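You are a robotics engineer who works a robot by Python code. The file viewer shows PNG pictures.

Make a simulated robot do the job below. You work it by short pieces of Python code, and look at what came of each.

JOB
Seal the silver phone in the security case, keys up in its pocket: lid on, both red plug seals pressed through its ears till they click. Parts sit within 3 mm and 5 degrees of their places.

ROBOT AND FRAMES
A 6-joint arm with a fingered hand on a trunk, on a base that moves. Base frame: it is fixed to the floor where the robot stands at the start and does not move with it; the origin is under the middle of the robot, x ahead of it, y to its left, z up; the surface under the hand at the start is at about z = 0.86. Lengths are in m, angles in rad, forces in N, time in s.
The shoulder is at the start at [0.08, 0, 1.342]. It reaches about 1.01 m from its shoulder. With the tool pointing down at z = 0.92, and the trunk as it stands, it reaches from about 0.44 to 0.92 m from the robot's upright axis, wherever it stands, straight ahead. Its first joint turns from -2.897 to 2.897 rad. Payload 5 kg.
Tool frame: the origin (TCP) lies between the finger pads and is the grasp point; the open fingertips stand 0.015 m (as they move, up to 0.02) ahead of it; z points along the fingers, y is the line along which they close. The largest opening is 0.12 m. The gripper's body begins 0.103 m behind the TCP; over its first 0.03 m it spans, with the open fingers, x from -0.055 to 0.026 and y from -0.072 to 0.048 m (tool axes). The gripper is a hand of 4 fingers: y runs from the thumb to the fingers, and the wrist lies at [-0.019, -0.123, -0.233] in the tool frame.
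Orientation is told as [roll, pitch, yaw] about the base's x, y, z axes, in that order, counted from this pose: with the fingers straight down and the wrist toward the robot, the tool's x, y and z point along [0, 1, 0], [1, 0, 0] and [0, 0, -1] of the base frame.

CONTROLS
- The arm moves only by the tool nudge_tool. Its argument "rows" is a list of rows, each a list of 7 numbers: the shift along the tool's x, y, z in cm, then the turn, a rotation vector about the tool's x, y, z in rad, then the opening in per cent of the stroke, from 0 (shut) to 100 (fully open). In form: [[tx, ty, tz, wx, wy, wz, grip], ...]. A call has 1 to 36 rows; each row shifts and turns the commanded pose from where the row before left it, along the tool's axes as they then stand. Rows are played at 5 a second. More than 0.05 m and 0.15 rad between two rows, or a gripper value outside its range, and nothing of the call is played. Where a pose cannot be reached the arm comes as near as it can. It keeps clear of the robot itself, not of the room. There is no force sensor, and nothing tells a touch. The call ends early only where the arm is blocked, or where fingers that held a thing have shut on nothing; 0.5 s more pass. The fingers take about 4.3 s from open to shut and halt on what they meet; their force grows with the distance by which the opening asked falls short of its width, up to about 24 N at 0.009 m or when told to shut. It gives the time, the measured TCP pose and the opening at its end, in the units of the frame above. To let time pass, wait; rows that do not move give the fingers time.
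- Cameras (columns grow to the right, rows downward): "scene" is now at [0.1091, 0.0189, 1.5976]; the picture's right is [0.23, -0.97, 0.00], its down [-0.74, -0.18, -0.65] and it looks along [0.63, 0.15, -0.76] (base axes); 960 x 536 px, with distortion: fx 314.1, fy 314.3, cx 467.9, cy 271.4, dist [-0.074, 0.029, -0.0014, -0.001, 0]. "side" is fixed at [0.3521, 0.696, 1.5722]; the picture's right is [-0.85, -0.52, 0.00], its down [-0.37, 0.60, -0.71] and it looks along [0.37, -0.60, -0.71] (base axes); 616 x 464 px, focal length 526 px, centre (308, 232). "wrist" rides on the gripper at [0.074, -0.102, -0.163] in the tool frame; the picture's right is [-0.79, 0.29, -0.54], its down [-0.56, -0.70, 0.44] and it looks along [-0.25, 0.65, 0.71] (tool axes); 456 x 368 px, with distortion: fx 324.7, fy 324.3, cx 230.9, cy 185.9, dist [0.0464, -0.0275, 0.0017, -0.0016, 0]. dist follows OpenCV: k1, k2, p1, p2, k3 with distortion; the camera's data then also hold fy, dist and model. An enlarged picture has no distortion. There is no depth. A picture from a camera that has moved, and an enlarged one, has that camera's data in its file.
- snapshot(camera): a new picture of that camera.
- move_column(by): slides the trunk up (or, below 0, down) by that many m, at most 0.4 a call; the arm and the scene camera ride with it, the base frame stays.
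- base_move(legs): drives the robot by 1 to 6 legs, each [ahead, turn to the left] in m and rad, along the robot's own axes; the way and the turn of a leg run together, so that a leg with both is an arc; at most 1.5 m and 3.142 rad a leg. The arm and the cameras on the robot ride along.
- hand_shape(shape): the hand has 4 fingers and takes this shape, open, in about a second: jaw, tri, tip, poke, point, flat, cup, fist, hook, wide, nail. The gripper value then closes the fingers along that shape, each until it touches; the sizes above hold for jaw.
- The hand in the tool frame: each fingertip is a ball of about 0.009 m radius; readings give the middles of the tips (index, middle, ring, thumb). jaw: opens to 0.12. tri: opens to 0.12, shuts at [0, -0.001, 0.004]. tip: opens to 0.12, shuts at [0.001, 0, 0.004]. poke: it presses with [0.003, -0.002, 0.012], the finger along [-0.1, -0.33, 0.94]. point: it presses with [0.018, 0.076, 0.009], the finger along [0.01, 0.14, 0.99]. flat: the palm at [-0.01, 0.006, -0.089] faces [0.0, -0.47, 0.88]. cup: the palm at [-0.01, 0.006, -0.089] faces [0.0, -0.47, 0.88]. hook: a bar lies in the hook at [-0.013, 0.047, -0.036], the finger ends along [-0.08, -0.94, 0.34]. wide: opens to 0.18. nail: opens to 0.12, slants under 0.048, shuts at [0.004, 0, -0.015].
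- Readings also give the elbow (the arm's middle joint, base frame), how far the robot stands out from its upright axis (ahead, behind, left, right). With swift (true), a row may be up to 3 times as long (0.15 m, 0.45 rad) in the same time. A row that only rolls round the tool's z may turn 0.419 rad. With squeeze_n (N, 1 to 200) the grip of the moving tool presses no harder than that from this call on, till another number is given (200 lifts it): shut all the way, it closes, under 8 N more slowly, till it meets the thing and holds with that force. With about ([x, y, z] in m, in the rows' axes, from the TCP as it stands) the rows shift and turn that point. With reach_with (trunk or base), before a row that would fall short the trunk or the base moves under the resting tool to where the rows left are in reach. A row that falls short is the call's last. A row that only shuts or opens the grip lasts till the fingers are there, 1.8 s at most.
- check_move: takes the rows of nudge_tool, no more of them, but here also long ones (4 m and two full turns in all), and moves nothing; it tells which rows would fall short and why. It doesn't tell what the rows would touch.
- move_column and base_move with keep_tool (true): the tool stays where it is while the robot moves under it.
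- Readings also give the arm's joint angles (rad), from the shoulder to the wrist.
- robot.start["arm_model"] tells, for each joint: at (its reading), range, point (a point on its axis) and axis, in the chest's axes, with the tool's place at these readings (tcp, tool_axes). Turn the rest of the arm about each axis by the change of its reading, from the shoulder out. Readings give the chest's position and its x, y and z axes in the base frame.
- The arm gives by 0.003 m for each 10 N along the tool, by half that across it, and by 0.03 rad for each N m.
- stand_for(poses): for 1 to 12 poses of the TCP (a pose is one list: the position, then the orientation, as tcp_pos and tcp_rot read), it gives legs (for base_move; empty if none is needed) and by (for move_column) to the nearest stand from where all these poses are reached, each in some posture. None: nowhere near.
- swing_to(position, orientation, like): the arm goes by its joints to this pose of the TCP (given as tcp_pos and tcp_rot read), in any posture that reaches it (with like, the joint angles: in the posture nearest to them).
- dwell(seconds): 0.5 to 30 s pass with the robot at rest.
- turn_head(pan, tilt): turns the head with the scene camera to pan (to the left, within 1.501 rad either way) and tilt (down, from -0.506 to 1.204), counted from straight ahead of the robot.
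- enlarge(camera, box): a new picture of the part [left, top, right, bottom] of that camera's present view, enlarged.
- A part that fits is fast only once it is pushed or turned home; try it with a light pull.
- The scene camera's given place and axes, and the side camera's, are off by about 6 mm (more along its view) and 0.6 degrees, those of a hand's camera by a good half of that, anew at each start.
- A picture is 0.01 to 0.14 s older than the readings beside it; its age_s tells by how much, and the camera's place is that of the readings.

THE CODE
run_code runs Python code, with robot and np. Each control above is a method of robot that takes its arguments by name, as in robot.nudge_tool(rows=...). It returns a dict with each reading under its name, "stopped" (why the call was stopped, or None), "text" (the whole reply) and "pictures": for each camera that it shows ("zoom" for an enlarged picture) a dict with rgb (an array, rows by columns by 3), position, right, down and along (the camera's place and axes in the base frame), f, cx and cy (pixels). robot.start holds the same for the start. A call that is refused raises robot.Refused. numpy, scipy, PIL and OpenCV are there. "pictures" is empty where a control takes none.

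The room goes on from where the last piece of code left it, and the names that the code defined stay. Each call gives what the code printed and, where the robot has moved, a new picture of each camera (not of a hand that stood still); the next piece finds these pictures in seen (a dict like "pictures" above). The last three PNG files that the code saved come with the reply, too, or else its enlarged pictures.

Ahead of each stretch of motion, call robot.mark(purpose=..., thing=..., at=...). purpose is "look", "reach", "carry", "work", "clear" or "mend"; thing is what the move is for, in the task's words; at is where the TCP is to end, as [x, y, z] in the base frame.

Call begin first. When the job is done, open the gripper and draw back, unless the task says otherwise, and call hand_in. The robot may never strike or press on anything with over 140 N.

Request:
begin()

```text
The code runs in /workdir/runs/start0.
t: 0.0
tcp_pos: [0.6811, 0.217, 1.1311]
tcp_rot: [-0.001, -0.002, 0.001]
width: 0.1196
shape: jaw
fingertips: [[0.0078, 0.0676, 0.0036], [-0.0138, 0.0697, 0.0048], [-0.036, 0.0691, 0.0004], [0.0001, -0.069, 0.0012]]
joint angles: [-0.391, 0.798, 0.0, 1.838, -0.257, -2.011, 0.206]
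elbow: [0.375, 0.1172, 1.0862]
trunk travel left (down, up): [-0.621, 0.219]
robot x, y, heading: [-0.0013, -0.0009, 0.001]
stands out: [0.774, 0.296, 0.338, 0.338]
chest position: [0.0003, 0.0006, 1.3412]
chest axes: [[1.0, 0.0, -0.0001], [0.0, 1.0, -0.0001], [0.0001, 0.0001, 1.0]]
head pan, tilt: [0.234, 0.867]
at 0 s; pictures: scene, wrist, side
```

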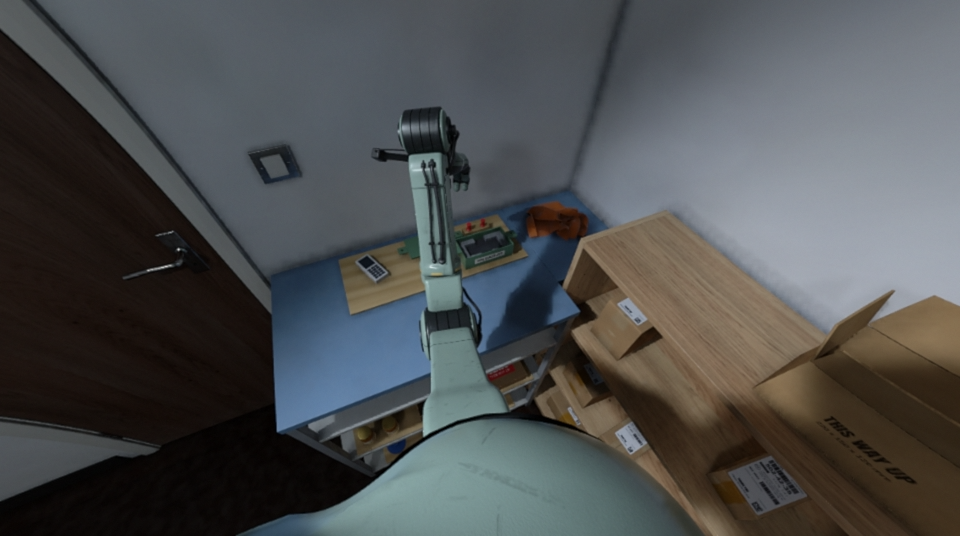

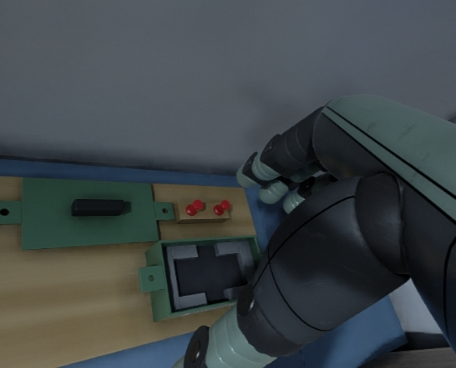

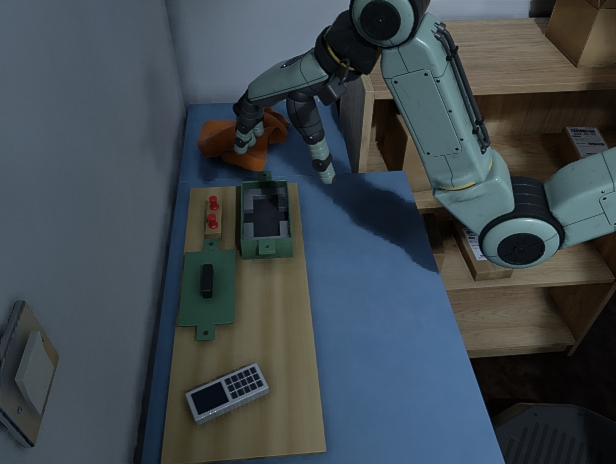

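```python
from PIL import Image
import cv2
print(robot.start.keys())
print(robot.start['arm_model'])
for k,v in robot.start['pictures'].items():
    print(k,{a:b for a,b in v.items() if a!='rgb'})
def save(p,name):
    Image.fromarray(p['rgb']).save(name)
r=robot.enlarge(camera='side',box=[170,160,310,270]); z1=r['pictures']['zoom']; save(z1,'z1.png'); print({a:b for a,b in z1.items() if a!='rgb'}, z1['rgb'].shape)
r=robot.enlarge(camera='side',box=[150,235,290,345]); z2=r['pictures']['zoom']; save(z2,'z2.png')
r=robot.enlarge(camera='side',box=[170,345,290,440]); z3=r['pictures']['zoom']; save(z3,'z3.png')
```

```text
dict_keys(['stopped', 'text', 't', 'tcp_pos', 'tcp_rot', 'width', 'shape', 'fingertips', 'joint angles', 'elbow', 'trunk travel left (down, up)', 'robot x, y, heading', 'stands out', 'chest position', 'chest axes', 'head pan, tilt', 'pictures', 'arm_model'])
{'at': [-0.3913, 0.79692, 0.0, 1.83731, -0.25656, -2.0101, 0.20647], 'range': [[-2.86234, 2.86234], [-1.15192, 2.16421], [0.0, 0.0], [0.03491, 2.56563], [-2.86234, 2.86234], [-2.00713, 2.00713], [-3.00197, 3.00197]], 'point': [[0.0799, -0.0001, 0.1051], [0.0799, -0.0001, 0.0001], [0.1606, 0.0332, -0.0853], [0.3741, 0.1213, -0.2567], [0.4542, 0.1543, -0.1805], [0.558, 0.1971, 0.0215], [0.6003, 0.1972, -0.0343]], 'axis': [[0.0001, 0.0001, -1.0], [0.3814, -0.9244, 0.0], [0.0, 0.0, 0.0], [0.3814, -0.9244, 0.0], [0.4491, 0.1853, 0.8741], [0.1638, -0.9788, 0.1233], [0.6039, 0.0007, -0.797]], 'slides': [False, False, False, False, False, False, False], 'tcp': [0.6815, 0.2168, -0.2111], 'tool_axes': [[-0.0005, 1.0, 0.0005], [1.0, 0.0005, 0.0027], [0.0027, 0.0005, -1.0]]}
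scene {'position': array([0.1091, 0.0189, 1.5976]), 'right': array([ 2.314e-01, -9.728e-01,  1.000e-04]), 'down': array([-0.7416, -0.1765, -0.6472]), 'along': array([ 0.6296,  0.1497, -0.7623]), 'f': 314.1, 'cx': 467.9, 'cy': 271.4, 'fy': 314.3, 'dist': array([-0.074 ,  0.029 , -0.0014, -0.001 ,  0.    ]), 'model': 'radial', 'age_s': 0.043}
wrist {'position': array([0.5795, 0.2895, 1.2909]), 'right': array([ 0.2877, -0.7901,  0.5413]), 'down': array([-0.6988, -0.5597, -0.4454]), 'along': array([ 0.6548, -0.2502, -0.7131]), 'f': 324.7, 'cx': 230.9, 'cy': 185.9, 'fy': 324.3, 'dist': array([ 0.0464, -0.0275,  0.0017, -0.0016,  0.    ]), 'model': 'radial', 'age_s': 0.05}
side {'position': array([0.3521, 0.696 , 1.5722]), 'right': array([-0.853, -0.522,  0.   ]), 'down': array([-0.3689,  0.6028, -0.7075]), 'along': array([ 0.3693, -0.6035, -0.7067]), 'f': 525.8, 'cx': 308.0, 'cy': 232.0, 'age_s': 0.025}
{'position': array([0.3521, 0.696 , 1.5722]), 'right': array([-0.853, -0.522,  0.   ]), 'down': array([-0.3689,  0.6028, -0.7075]), 'along': array([ 0.3693, -0.6035, -0.7067]), 'f': 2218.1, 'cx': 594.8, 'cy': 303.7, 'age_s': 0.025} (464, 616, 3)
at 0 s; pictures: z1.png, z2.png, z3.png
```

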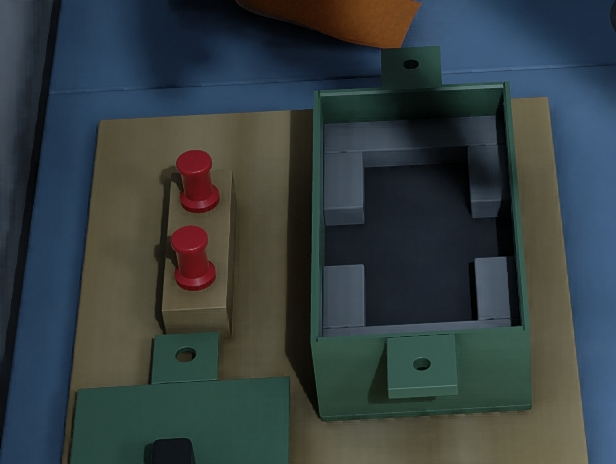

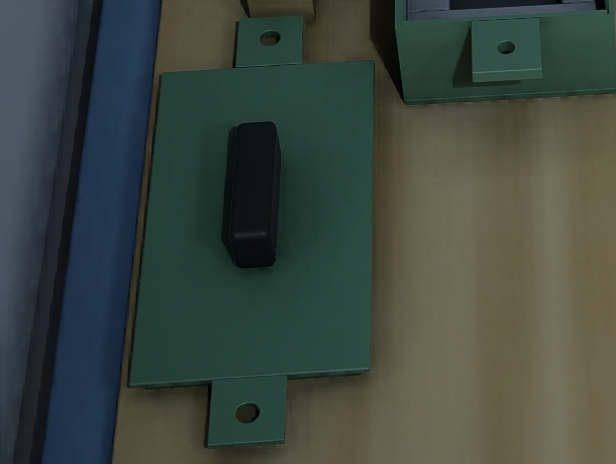

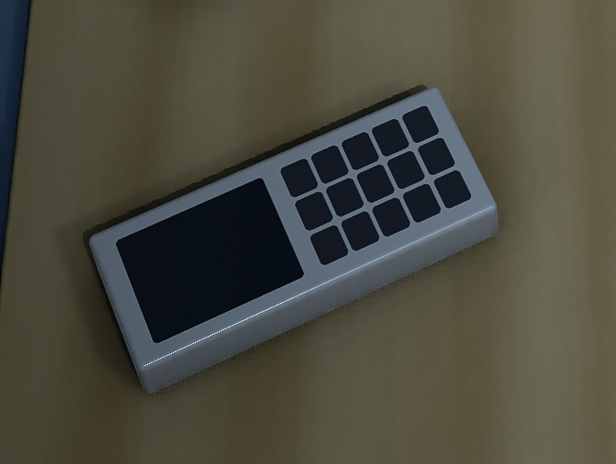

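```python
def zoom(cam,box,name=None):
    r=robot.enlarge(camera=cam,box=box); z=r['pictures']['zoom']
    if name: save(z,name)
    return z
w1=zoom('wrist',[130,185,290,325],'w1.png')
w2=zoom('wrist',[0,150,190,290],'w2.png')
s1=zoom('scene',[440,205,540,275],'s1.png')
for z in (w1,w2,s1): print({a:b for a,b in z.items() if a!='rgb'}, z['rgb'].shape)
```

```text
{'position': array([0.5795, 0.2895, 1.2909]), 'right': array([ 0.2877, -0.7901,  0.5413]), 'down': array([-0.6988, -0.5597, -0.4454]), 'along': array([ 0.6548, -0.2502, -0.7131]), 'f': 870.9, 'cx': 283.2, 'cy': 2.5, 'age_s': 0.05} (373, 456, 3)
{'position': array([0.5795, 0.2895, 1.2909]), 'right': array([ 0.2877, -0.7901,  0.5413]), 'down': array([-0.6988, -0.5597, -0.4454]), 'along': array([ 0.6548, -0.2502, -0.7131]), 'f': 796.4, 'cx': 555.5, 'cy': 103.3, 'age_s': 0.05} (373, 456, 3)
{'position': array([0.1091, 0.0189, 1.5976]), 'right': array([ 2.314e-01, -9.728e-01,  1.000e-04]), 'down': array([-0.7416, -0.1765, -0.6472]), 'along': array([ 0.6296,  0.1497, -0.7623]), 'f': 2397.8, 'cx': 309.5, 'cy': 509.6, 'age_s': 0.043} (538, 960, 3)
at 0 s; pictures: w1.png, w2.png, s1.png
```

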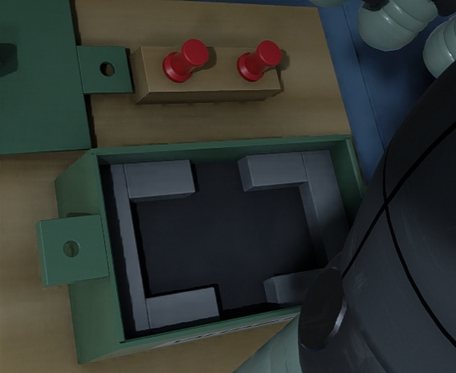

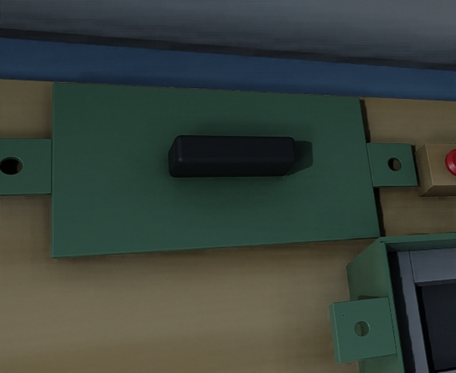

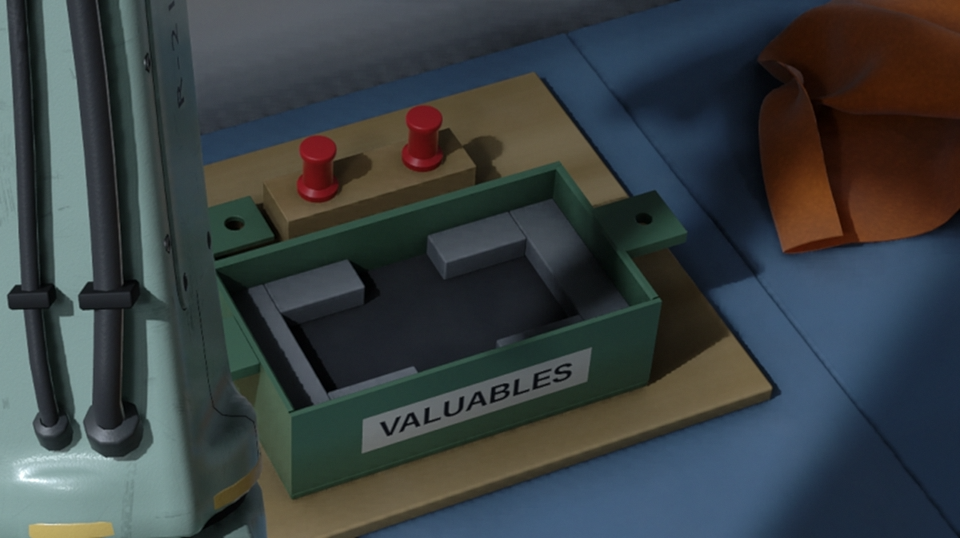

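```python
from scipy.spatial.transform import Rotation as Rot
from scipy.optimize import least_squares
np.set_printoptions(precision=4,suppress=True,linewidth=160)
def camR(p):
    R=np.array([p['right'],p['down'],p['along']],float).T
    U,_,Vt=np.linalg.svd(R); return U@Vt
def norm_px(p,px):
    px=np.array(px,float)
    if 'dist' in p and p['dist'] is not None:
        K=np.array([[p['f'],0,p['cx']],[0,p.get('fy',p['f']),p['cy']],[0,0,1]])
        return cv2.undistortPoints(px.reshape(1,1,2),K,np.array(p['dist'])).ravel()
    return np.array([(px[0]-p['cx'])/p['f'],(px[1]-p['cy'])/p.get('fy',p['f'])])
def ray(p,px):
    n=norm_px(p,px); d=camR(p)@np.array([n[0],n[1],1.]); return np.array(p['position'],float),d/np.linalg.norm(d)
def tri(obs):
    A=np.zeros((3,3));b=np.zeros(3);rs=[]
    for p,px in obs:
        o,d=ray(p,px);M=np.eye(3)-np.outer(d,d);A+=M;b+=M@o;rs.append((o,M))
    X=np.linalg.solve(A,b)
    return X,np.array([np.linalg.norm(M@(X-o)) for o,M in rs])*1000
def onz(p,px,z):
    o,d=ray(p,px);return o+d*(z-o[2])/d[2]
F={
'earR':[(z1,(411,64)),(s1,(644,218))],
'earL':[(z1,(421.5,364.5)),(w1,(71,249))],
'sealR':[(z1,(194,162)),(s1,(424,117)),(w1,(268,53))],
'sealL':[(z1,(189,237.5)),(s1,(317.5,147)),(w1,(195,52))],
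'lidR':[(z1,(186,354.5)),(s1,(234,223)),(w1,(107,69))],
'lidL':[(z2,(247.5,412.5)),(w2,(10,166))],
'cFR':[(z1,(314,91)),(s1,(558,162)),(w1,(350,136))],
'cNR':[(z1,(509,84)),(s1,(661,298))],
'cNL':[(z1,(530,334)),(s1,(291,413)),(w1,(122,343))],
'cFL':[(z1,(312,340)),(w1,(92,149))],
'cNLb':[(z1,(531,408)),(s1,(294,498)),(w1,(80,364))],
'bFR':[(z1,(100,121)),(s1,(533,72)),(w1,(317,7))],
'bNR':[(z1,(549,97)),(s1,(773,392))],
}
for k,v in F.items():
    print(k,*tri(v))
    if len(v)==3:
        for a,b in((0,1),(0,2),(1,2)): print('    ',a,b,*tri([v[a],v[b]]))
s2=zoom('scene',[330,235,430,320],'s2.png')
```

```text
earR [0.8454 0.054  0.9265] [1.4146 1.4146]
earL [0.7284 0.2089 0.925 ] [3.0419 3.0419]
sealR [0.889  0.1554 0.9203] [2.2339 4.3987 5.9966]
     0 1 [0.8928 0.1553 0.9206] [1.5574 1.5574]
     0 2 [0.8907 0.1536 0.9147] [3.865 3.865]
     1 2 [0.8823 0.1554 0.9259] [4.7894 4.7894]
sealL [0.8595 0.1952 0.9209] [2.3037 3.9087 5.4753]
     0 1 [0.8633 0.1953 0.9209] [1.3821 1.3821]
     0 2 [0.8611 0.1937 0.9157] [3.6061 3.6061]
     1 2 [0.8518 0.1946 0.9282] [4.0593 4.0593]
lidR [0.8406 0.2275 0.8881] [2.2917 3.4833 4.8864]
     0 1 [0.8443 0.2277 0.8876] [1.3112 1.3112]
     0 2 [0.8419 0.2263 0.8831] [3.2644 3.2644]
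     1 2 [0.8322 0.2262 0.8973] [3.2439 3.2439]
lidL [0.7287 0.3802 0.8841] [2.6831 2.6831]
cFR [0.867  0.0938 0.9271] [2.9171 3.7011 5.8987]
     0 1 [0.8713 0.0938 0.9268] [1.0542 1.0542]
     0 2 [0.8715 0.0888 0.9184] [4.0896 4.0896]
     1 2 [0.8606 0.0942 0.9323] [4.2493 4.2493]
cNR [0.8004 0.041  0.9258] [2.3144 2.3144]
cNL [0.7041 0.1699 0.9258] [2.1504 4.1429 3.0574]
     0 1 [0.707  0.1695 0.9244] [2.7272 2.7272]
     0 2 [0.7035 0.1696 0.9226] [1.5521 1.5521]
     1 2 [0.7016 0.1694 0.9309] [3.0807 3.0807]
cFL [0.7744 0.2208 0.9243] [2.9671 2.9671]
cNLb [0.7037 0.1689 0.8785] [2.3079 3.441  4.1853]
     0 1 [0.7077 0.1681 0.8761] [1.3764 1.3764]
     0 2 [0.7017 0.1709 0.8797] [2.8611 2.8611]
     1 2 [0.7003 0.1684 0.8835] [3.2285 3.2285]
bFR [0.9814 0.1205 0.8779] [2.3422 4.0685 5.9081]
     0 1 [0.9849 0.1209 0.8786] [1.3379 1.3379]
     0 2 [0.9882 0.1153 0.8677] [3.627 3.627]
     1 2 [0.973  0.1208 0.8845] [4.4827 4.4827]
bNR [ 0.811  -0.0103  0.8753] [0.613 0.613]
at 0 s; pictures: s2.png
```

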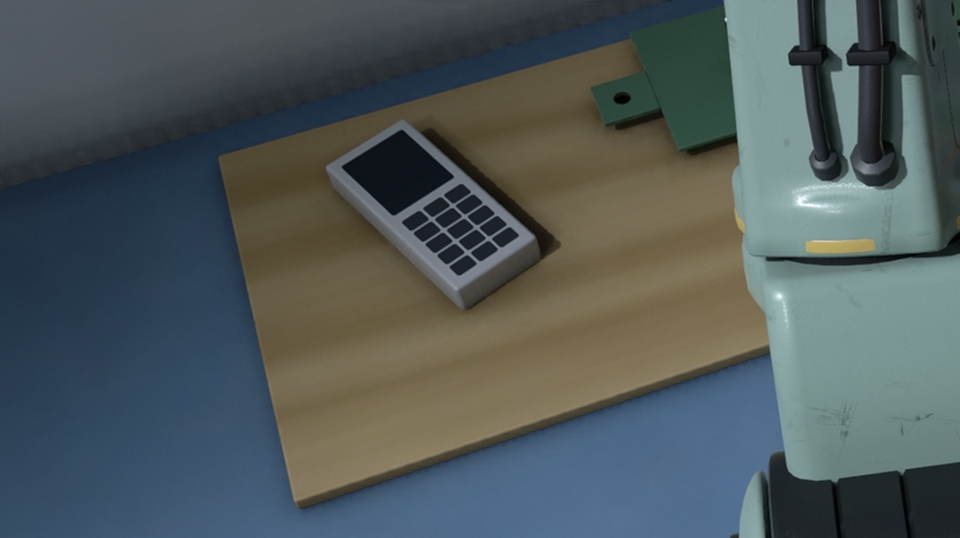

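```python
def show(p,name,scale=2,gamma=0.7,crop=None,grid=50,pts=None,lines=None):
    im=p['rgb'] if isinstance(p,dict) else p
    im=(255*(im/255.)**gamma).astype(np.uint8)
    x0,y0=0,0
    if crop: x0,y0,x1,y1=crop; im=im[y0:y1,x0:x1]
    h,w=im.shape[:2]
    im=cv2.resize(im,None,fx=scale,fy=scale,interpolation=cv2.INTER_CUBIC).copy()
    T=lambda q:(int(round(((q[0]-x0+.5)*scale-.5)*16)),int(round(((q[1]-y0+.5)*scale-.5)*16)))
    if lines is not None:
        for a,b in lines: cv2.line(im,T(a),T(b),(255,255,0),1,cv2.LINE_AA,4)
    if pts is not None:
        for q in pts: cv2.circle(im,T(q),2*16,(255,0,255),-1,cv2.LINE_AA,4)
    Image.fromarray(im).save(name)
zc=zoom('side',[205,165,330,263]); show(zc,'a.png')
zs=zoom('side',[180,185,260,260]); show(zs,'b.png')
wc=zoom('wrist',[165,185,241,246]); show(wc,'c.png')
```

```text
at 0 s; pictures: a.png, b.png, c.png
```

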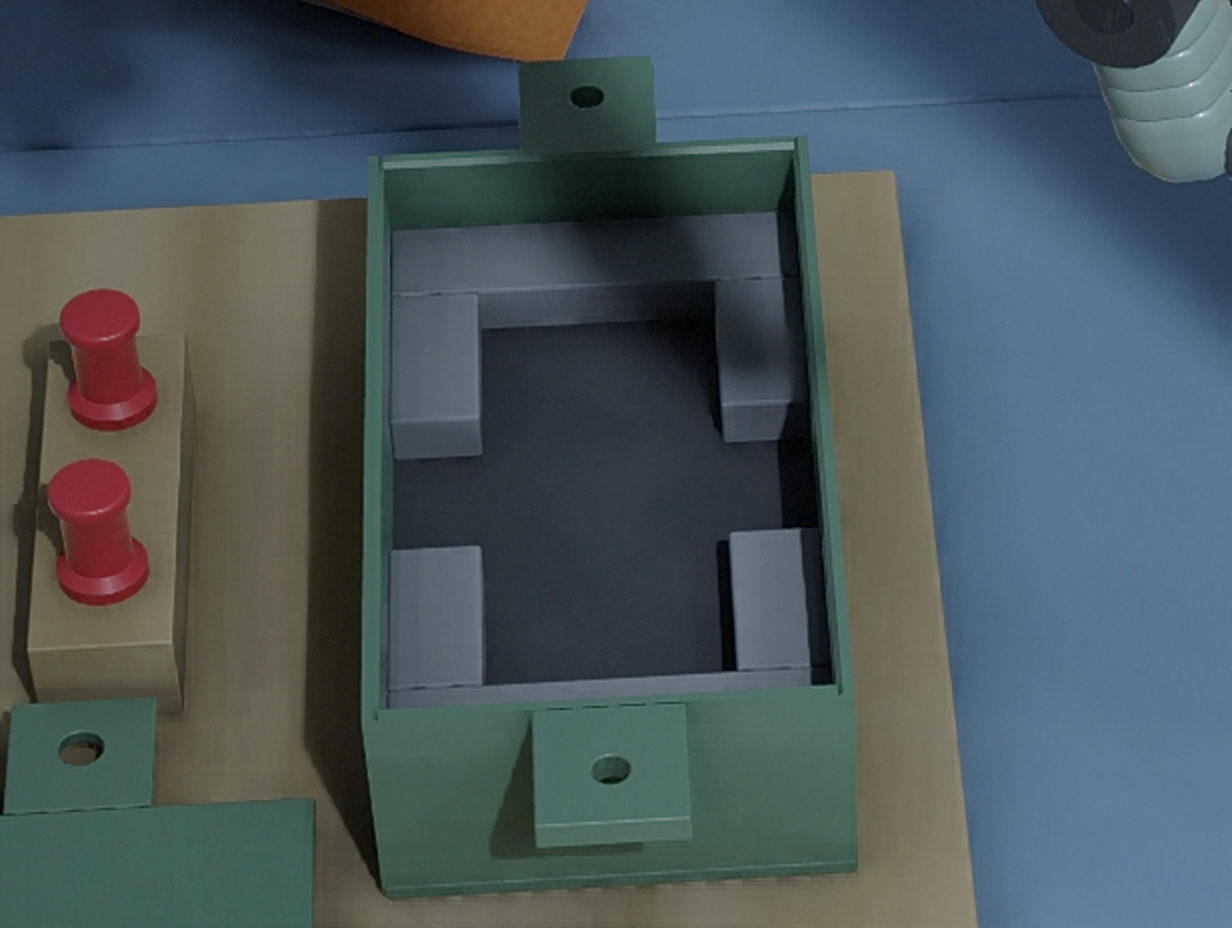

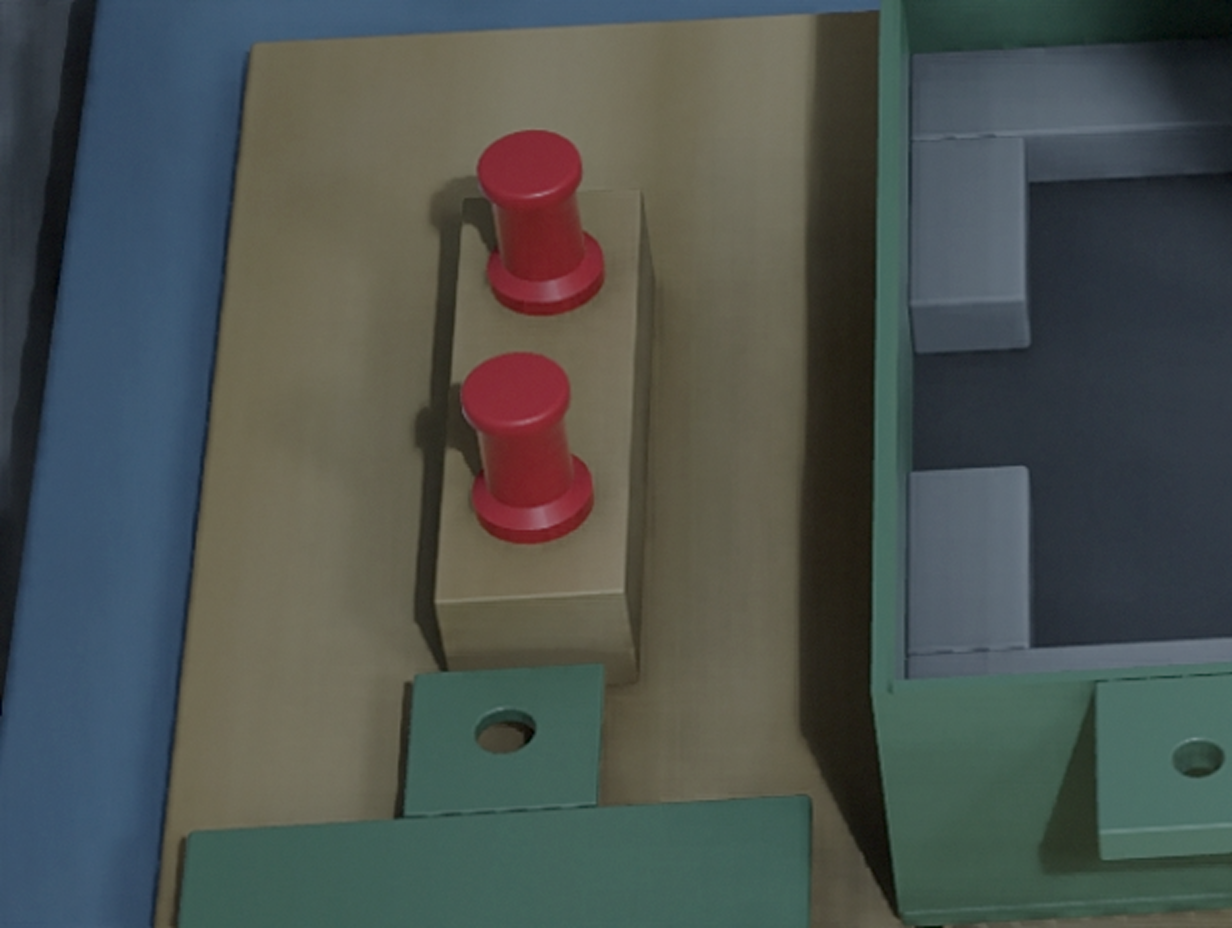

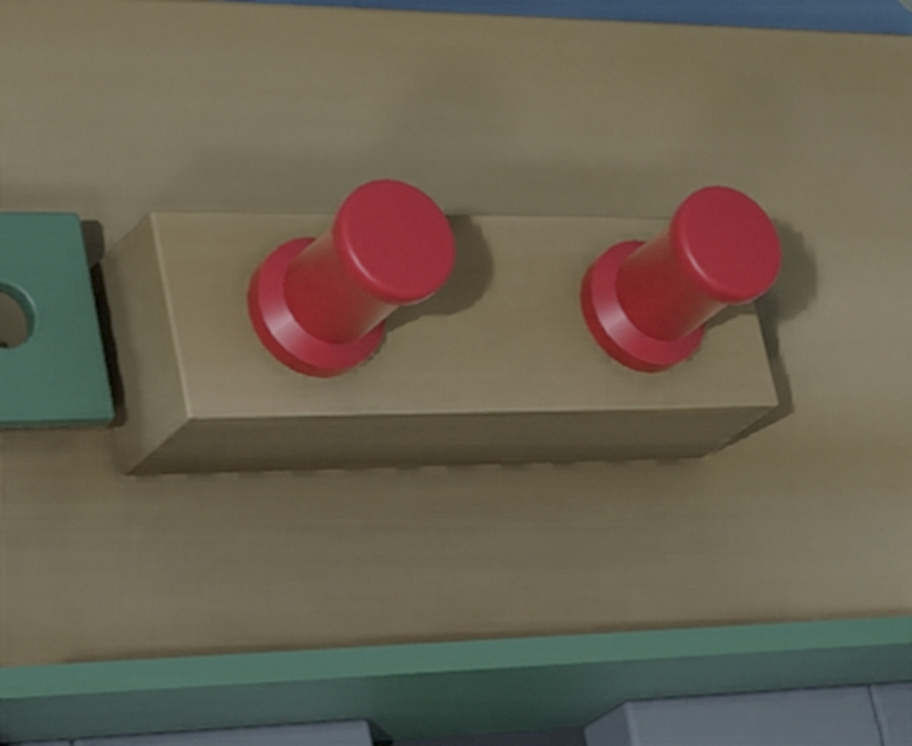

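```python
wd=zoom('wrist',[132,225,262,330]); show(wd,'a.png',scale=3)
show(s1,'b.png',scale=2,crop=(180,50,800,520))
we=zoom('wrist',[0,150,190,290]); show(we,'c.png',scale=3)
```

```text
at 0 s; pictures: a.png, b.png, c.png
```

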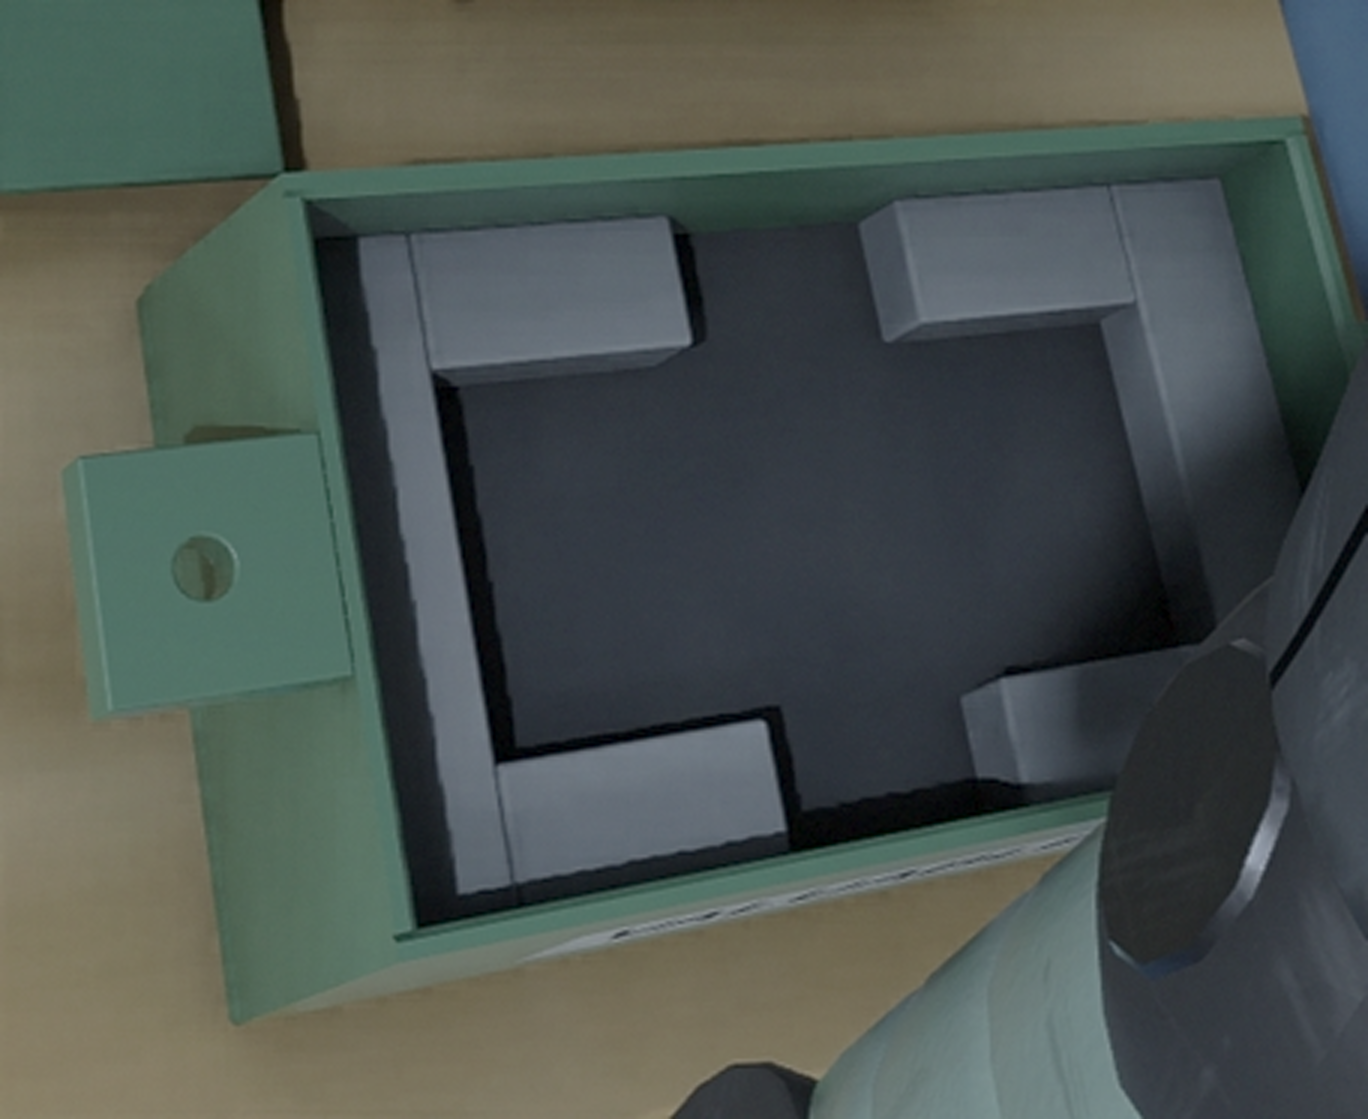

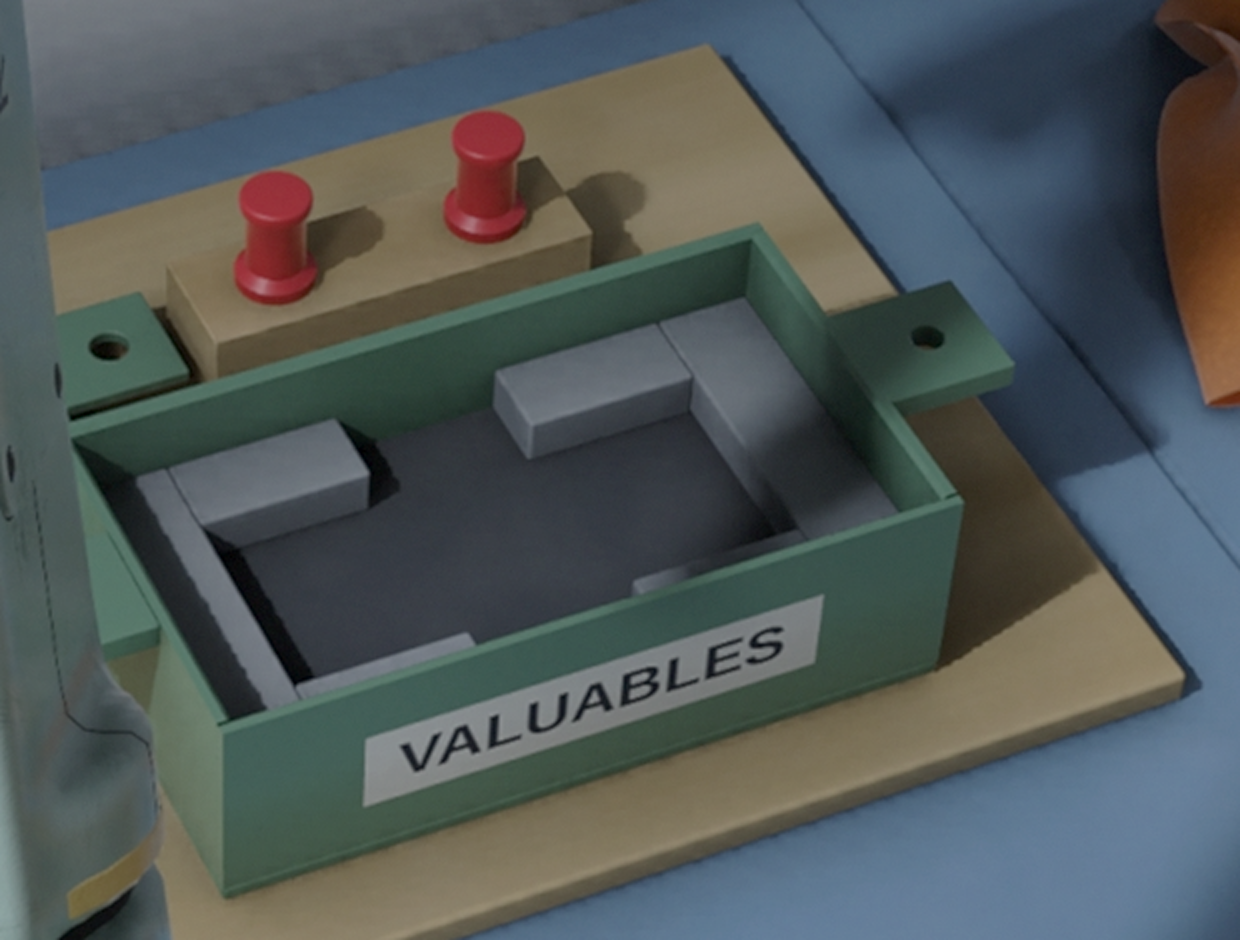

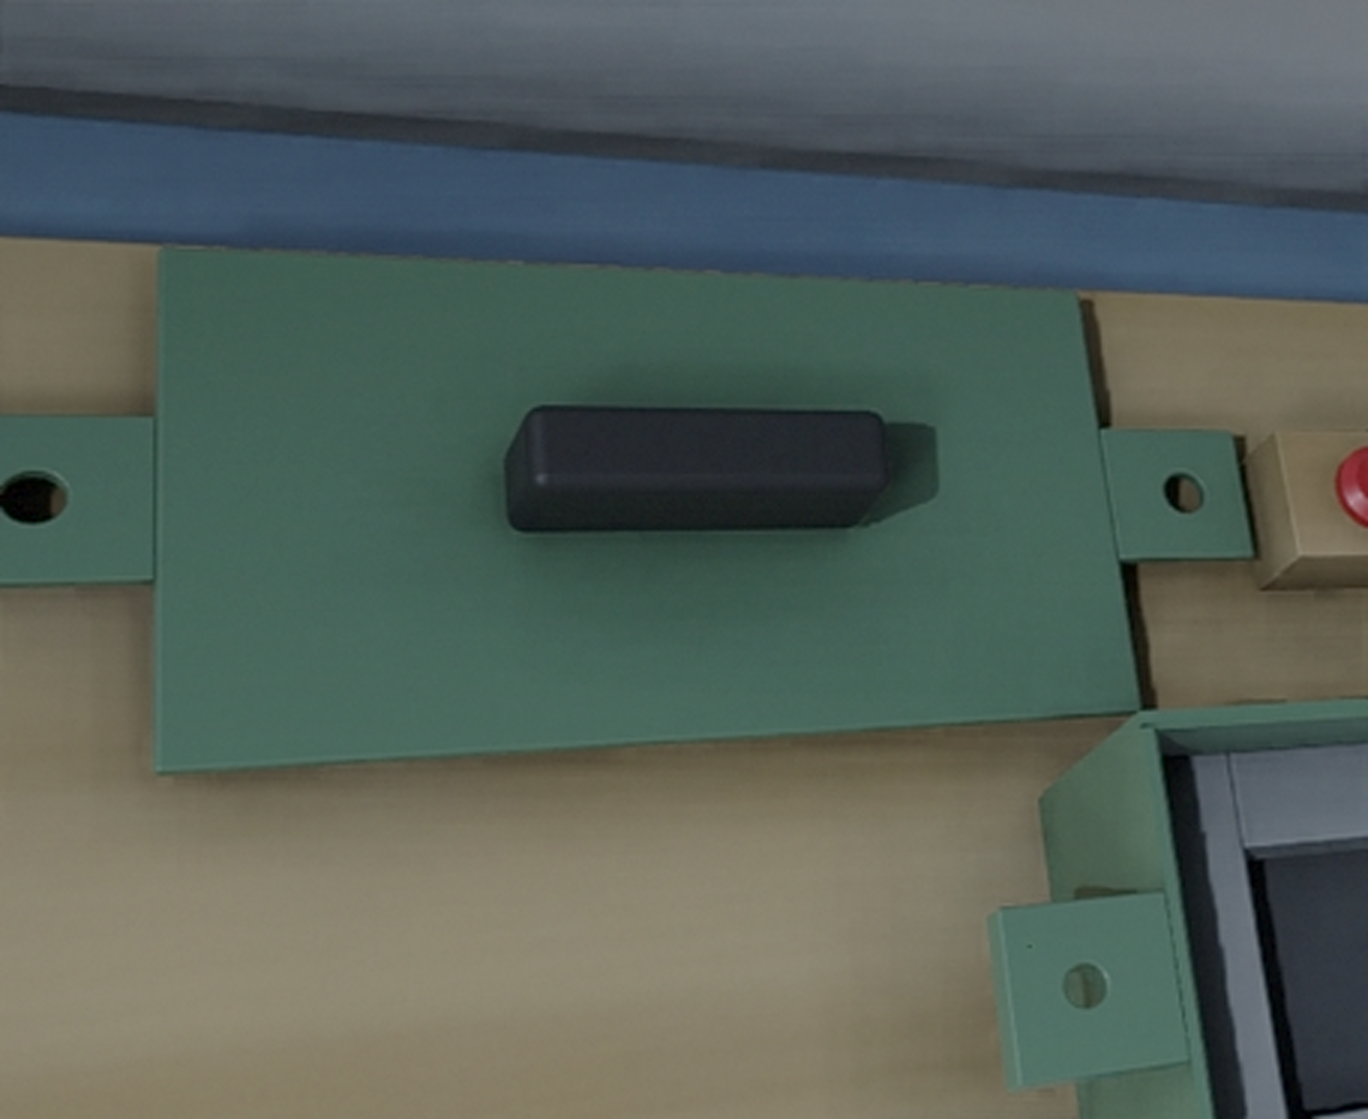

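```python
show(z2,'a2.png',scale=2)
show(z3,'b2.png',scale=2)
show(s2,'c2.png',scale=2,crop=(200,0,780,530))
```

```text
at 0 s; pictures: a2.png, b2.png, c2.png
```

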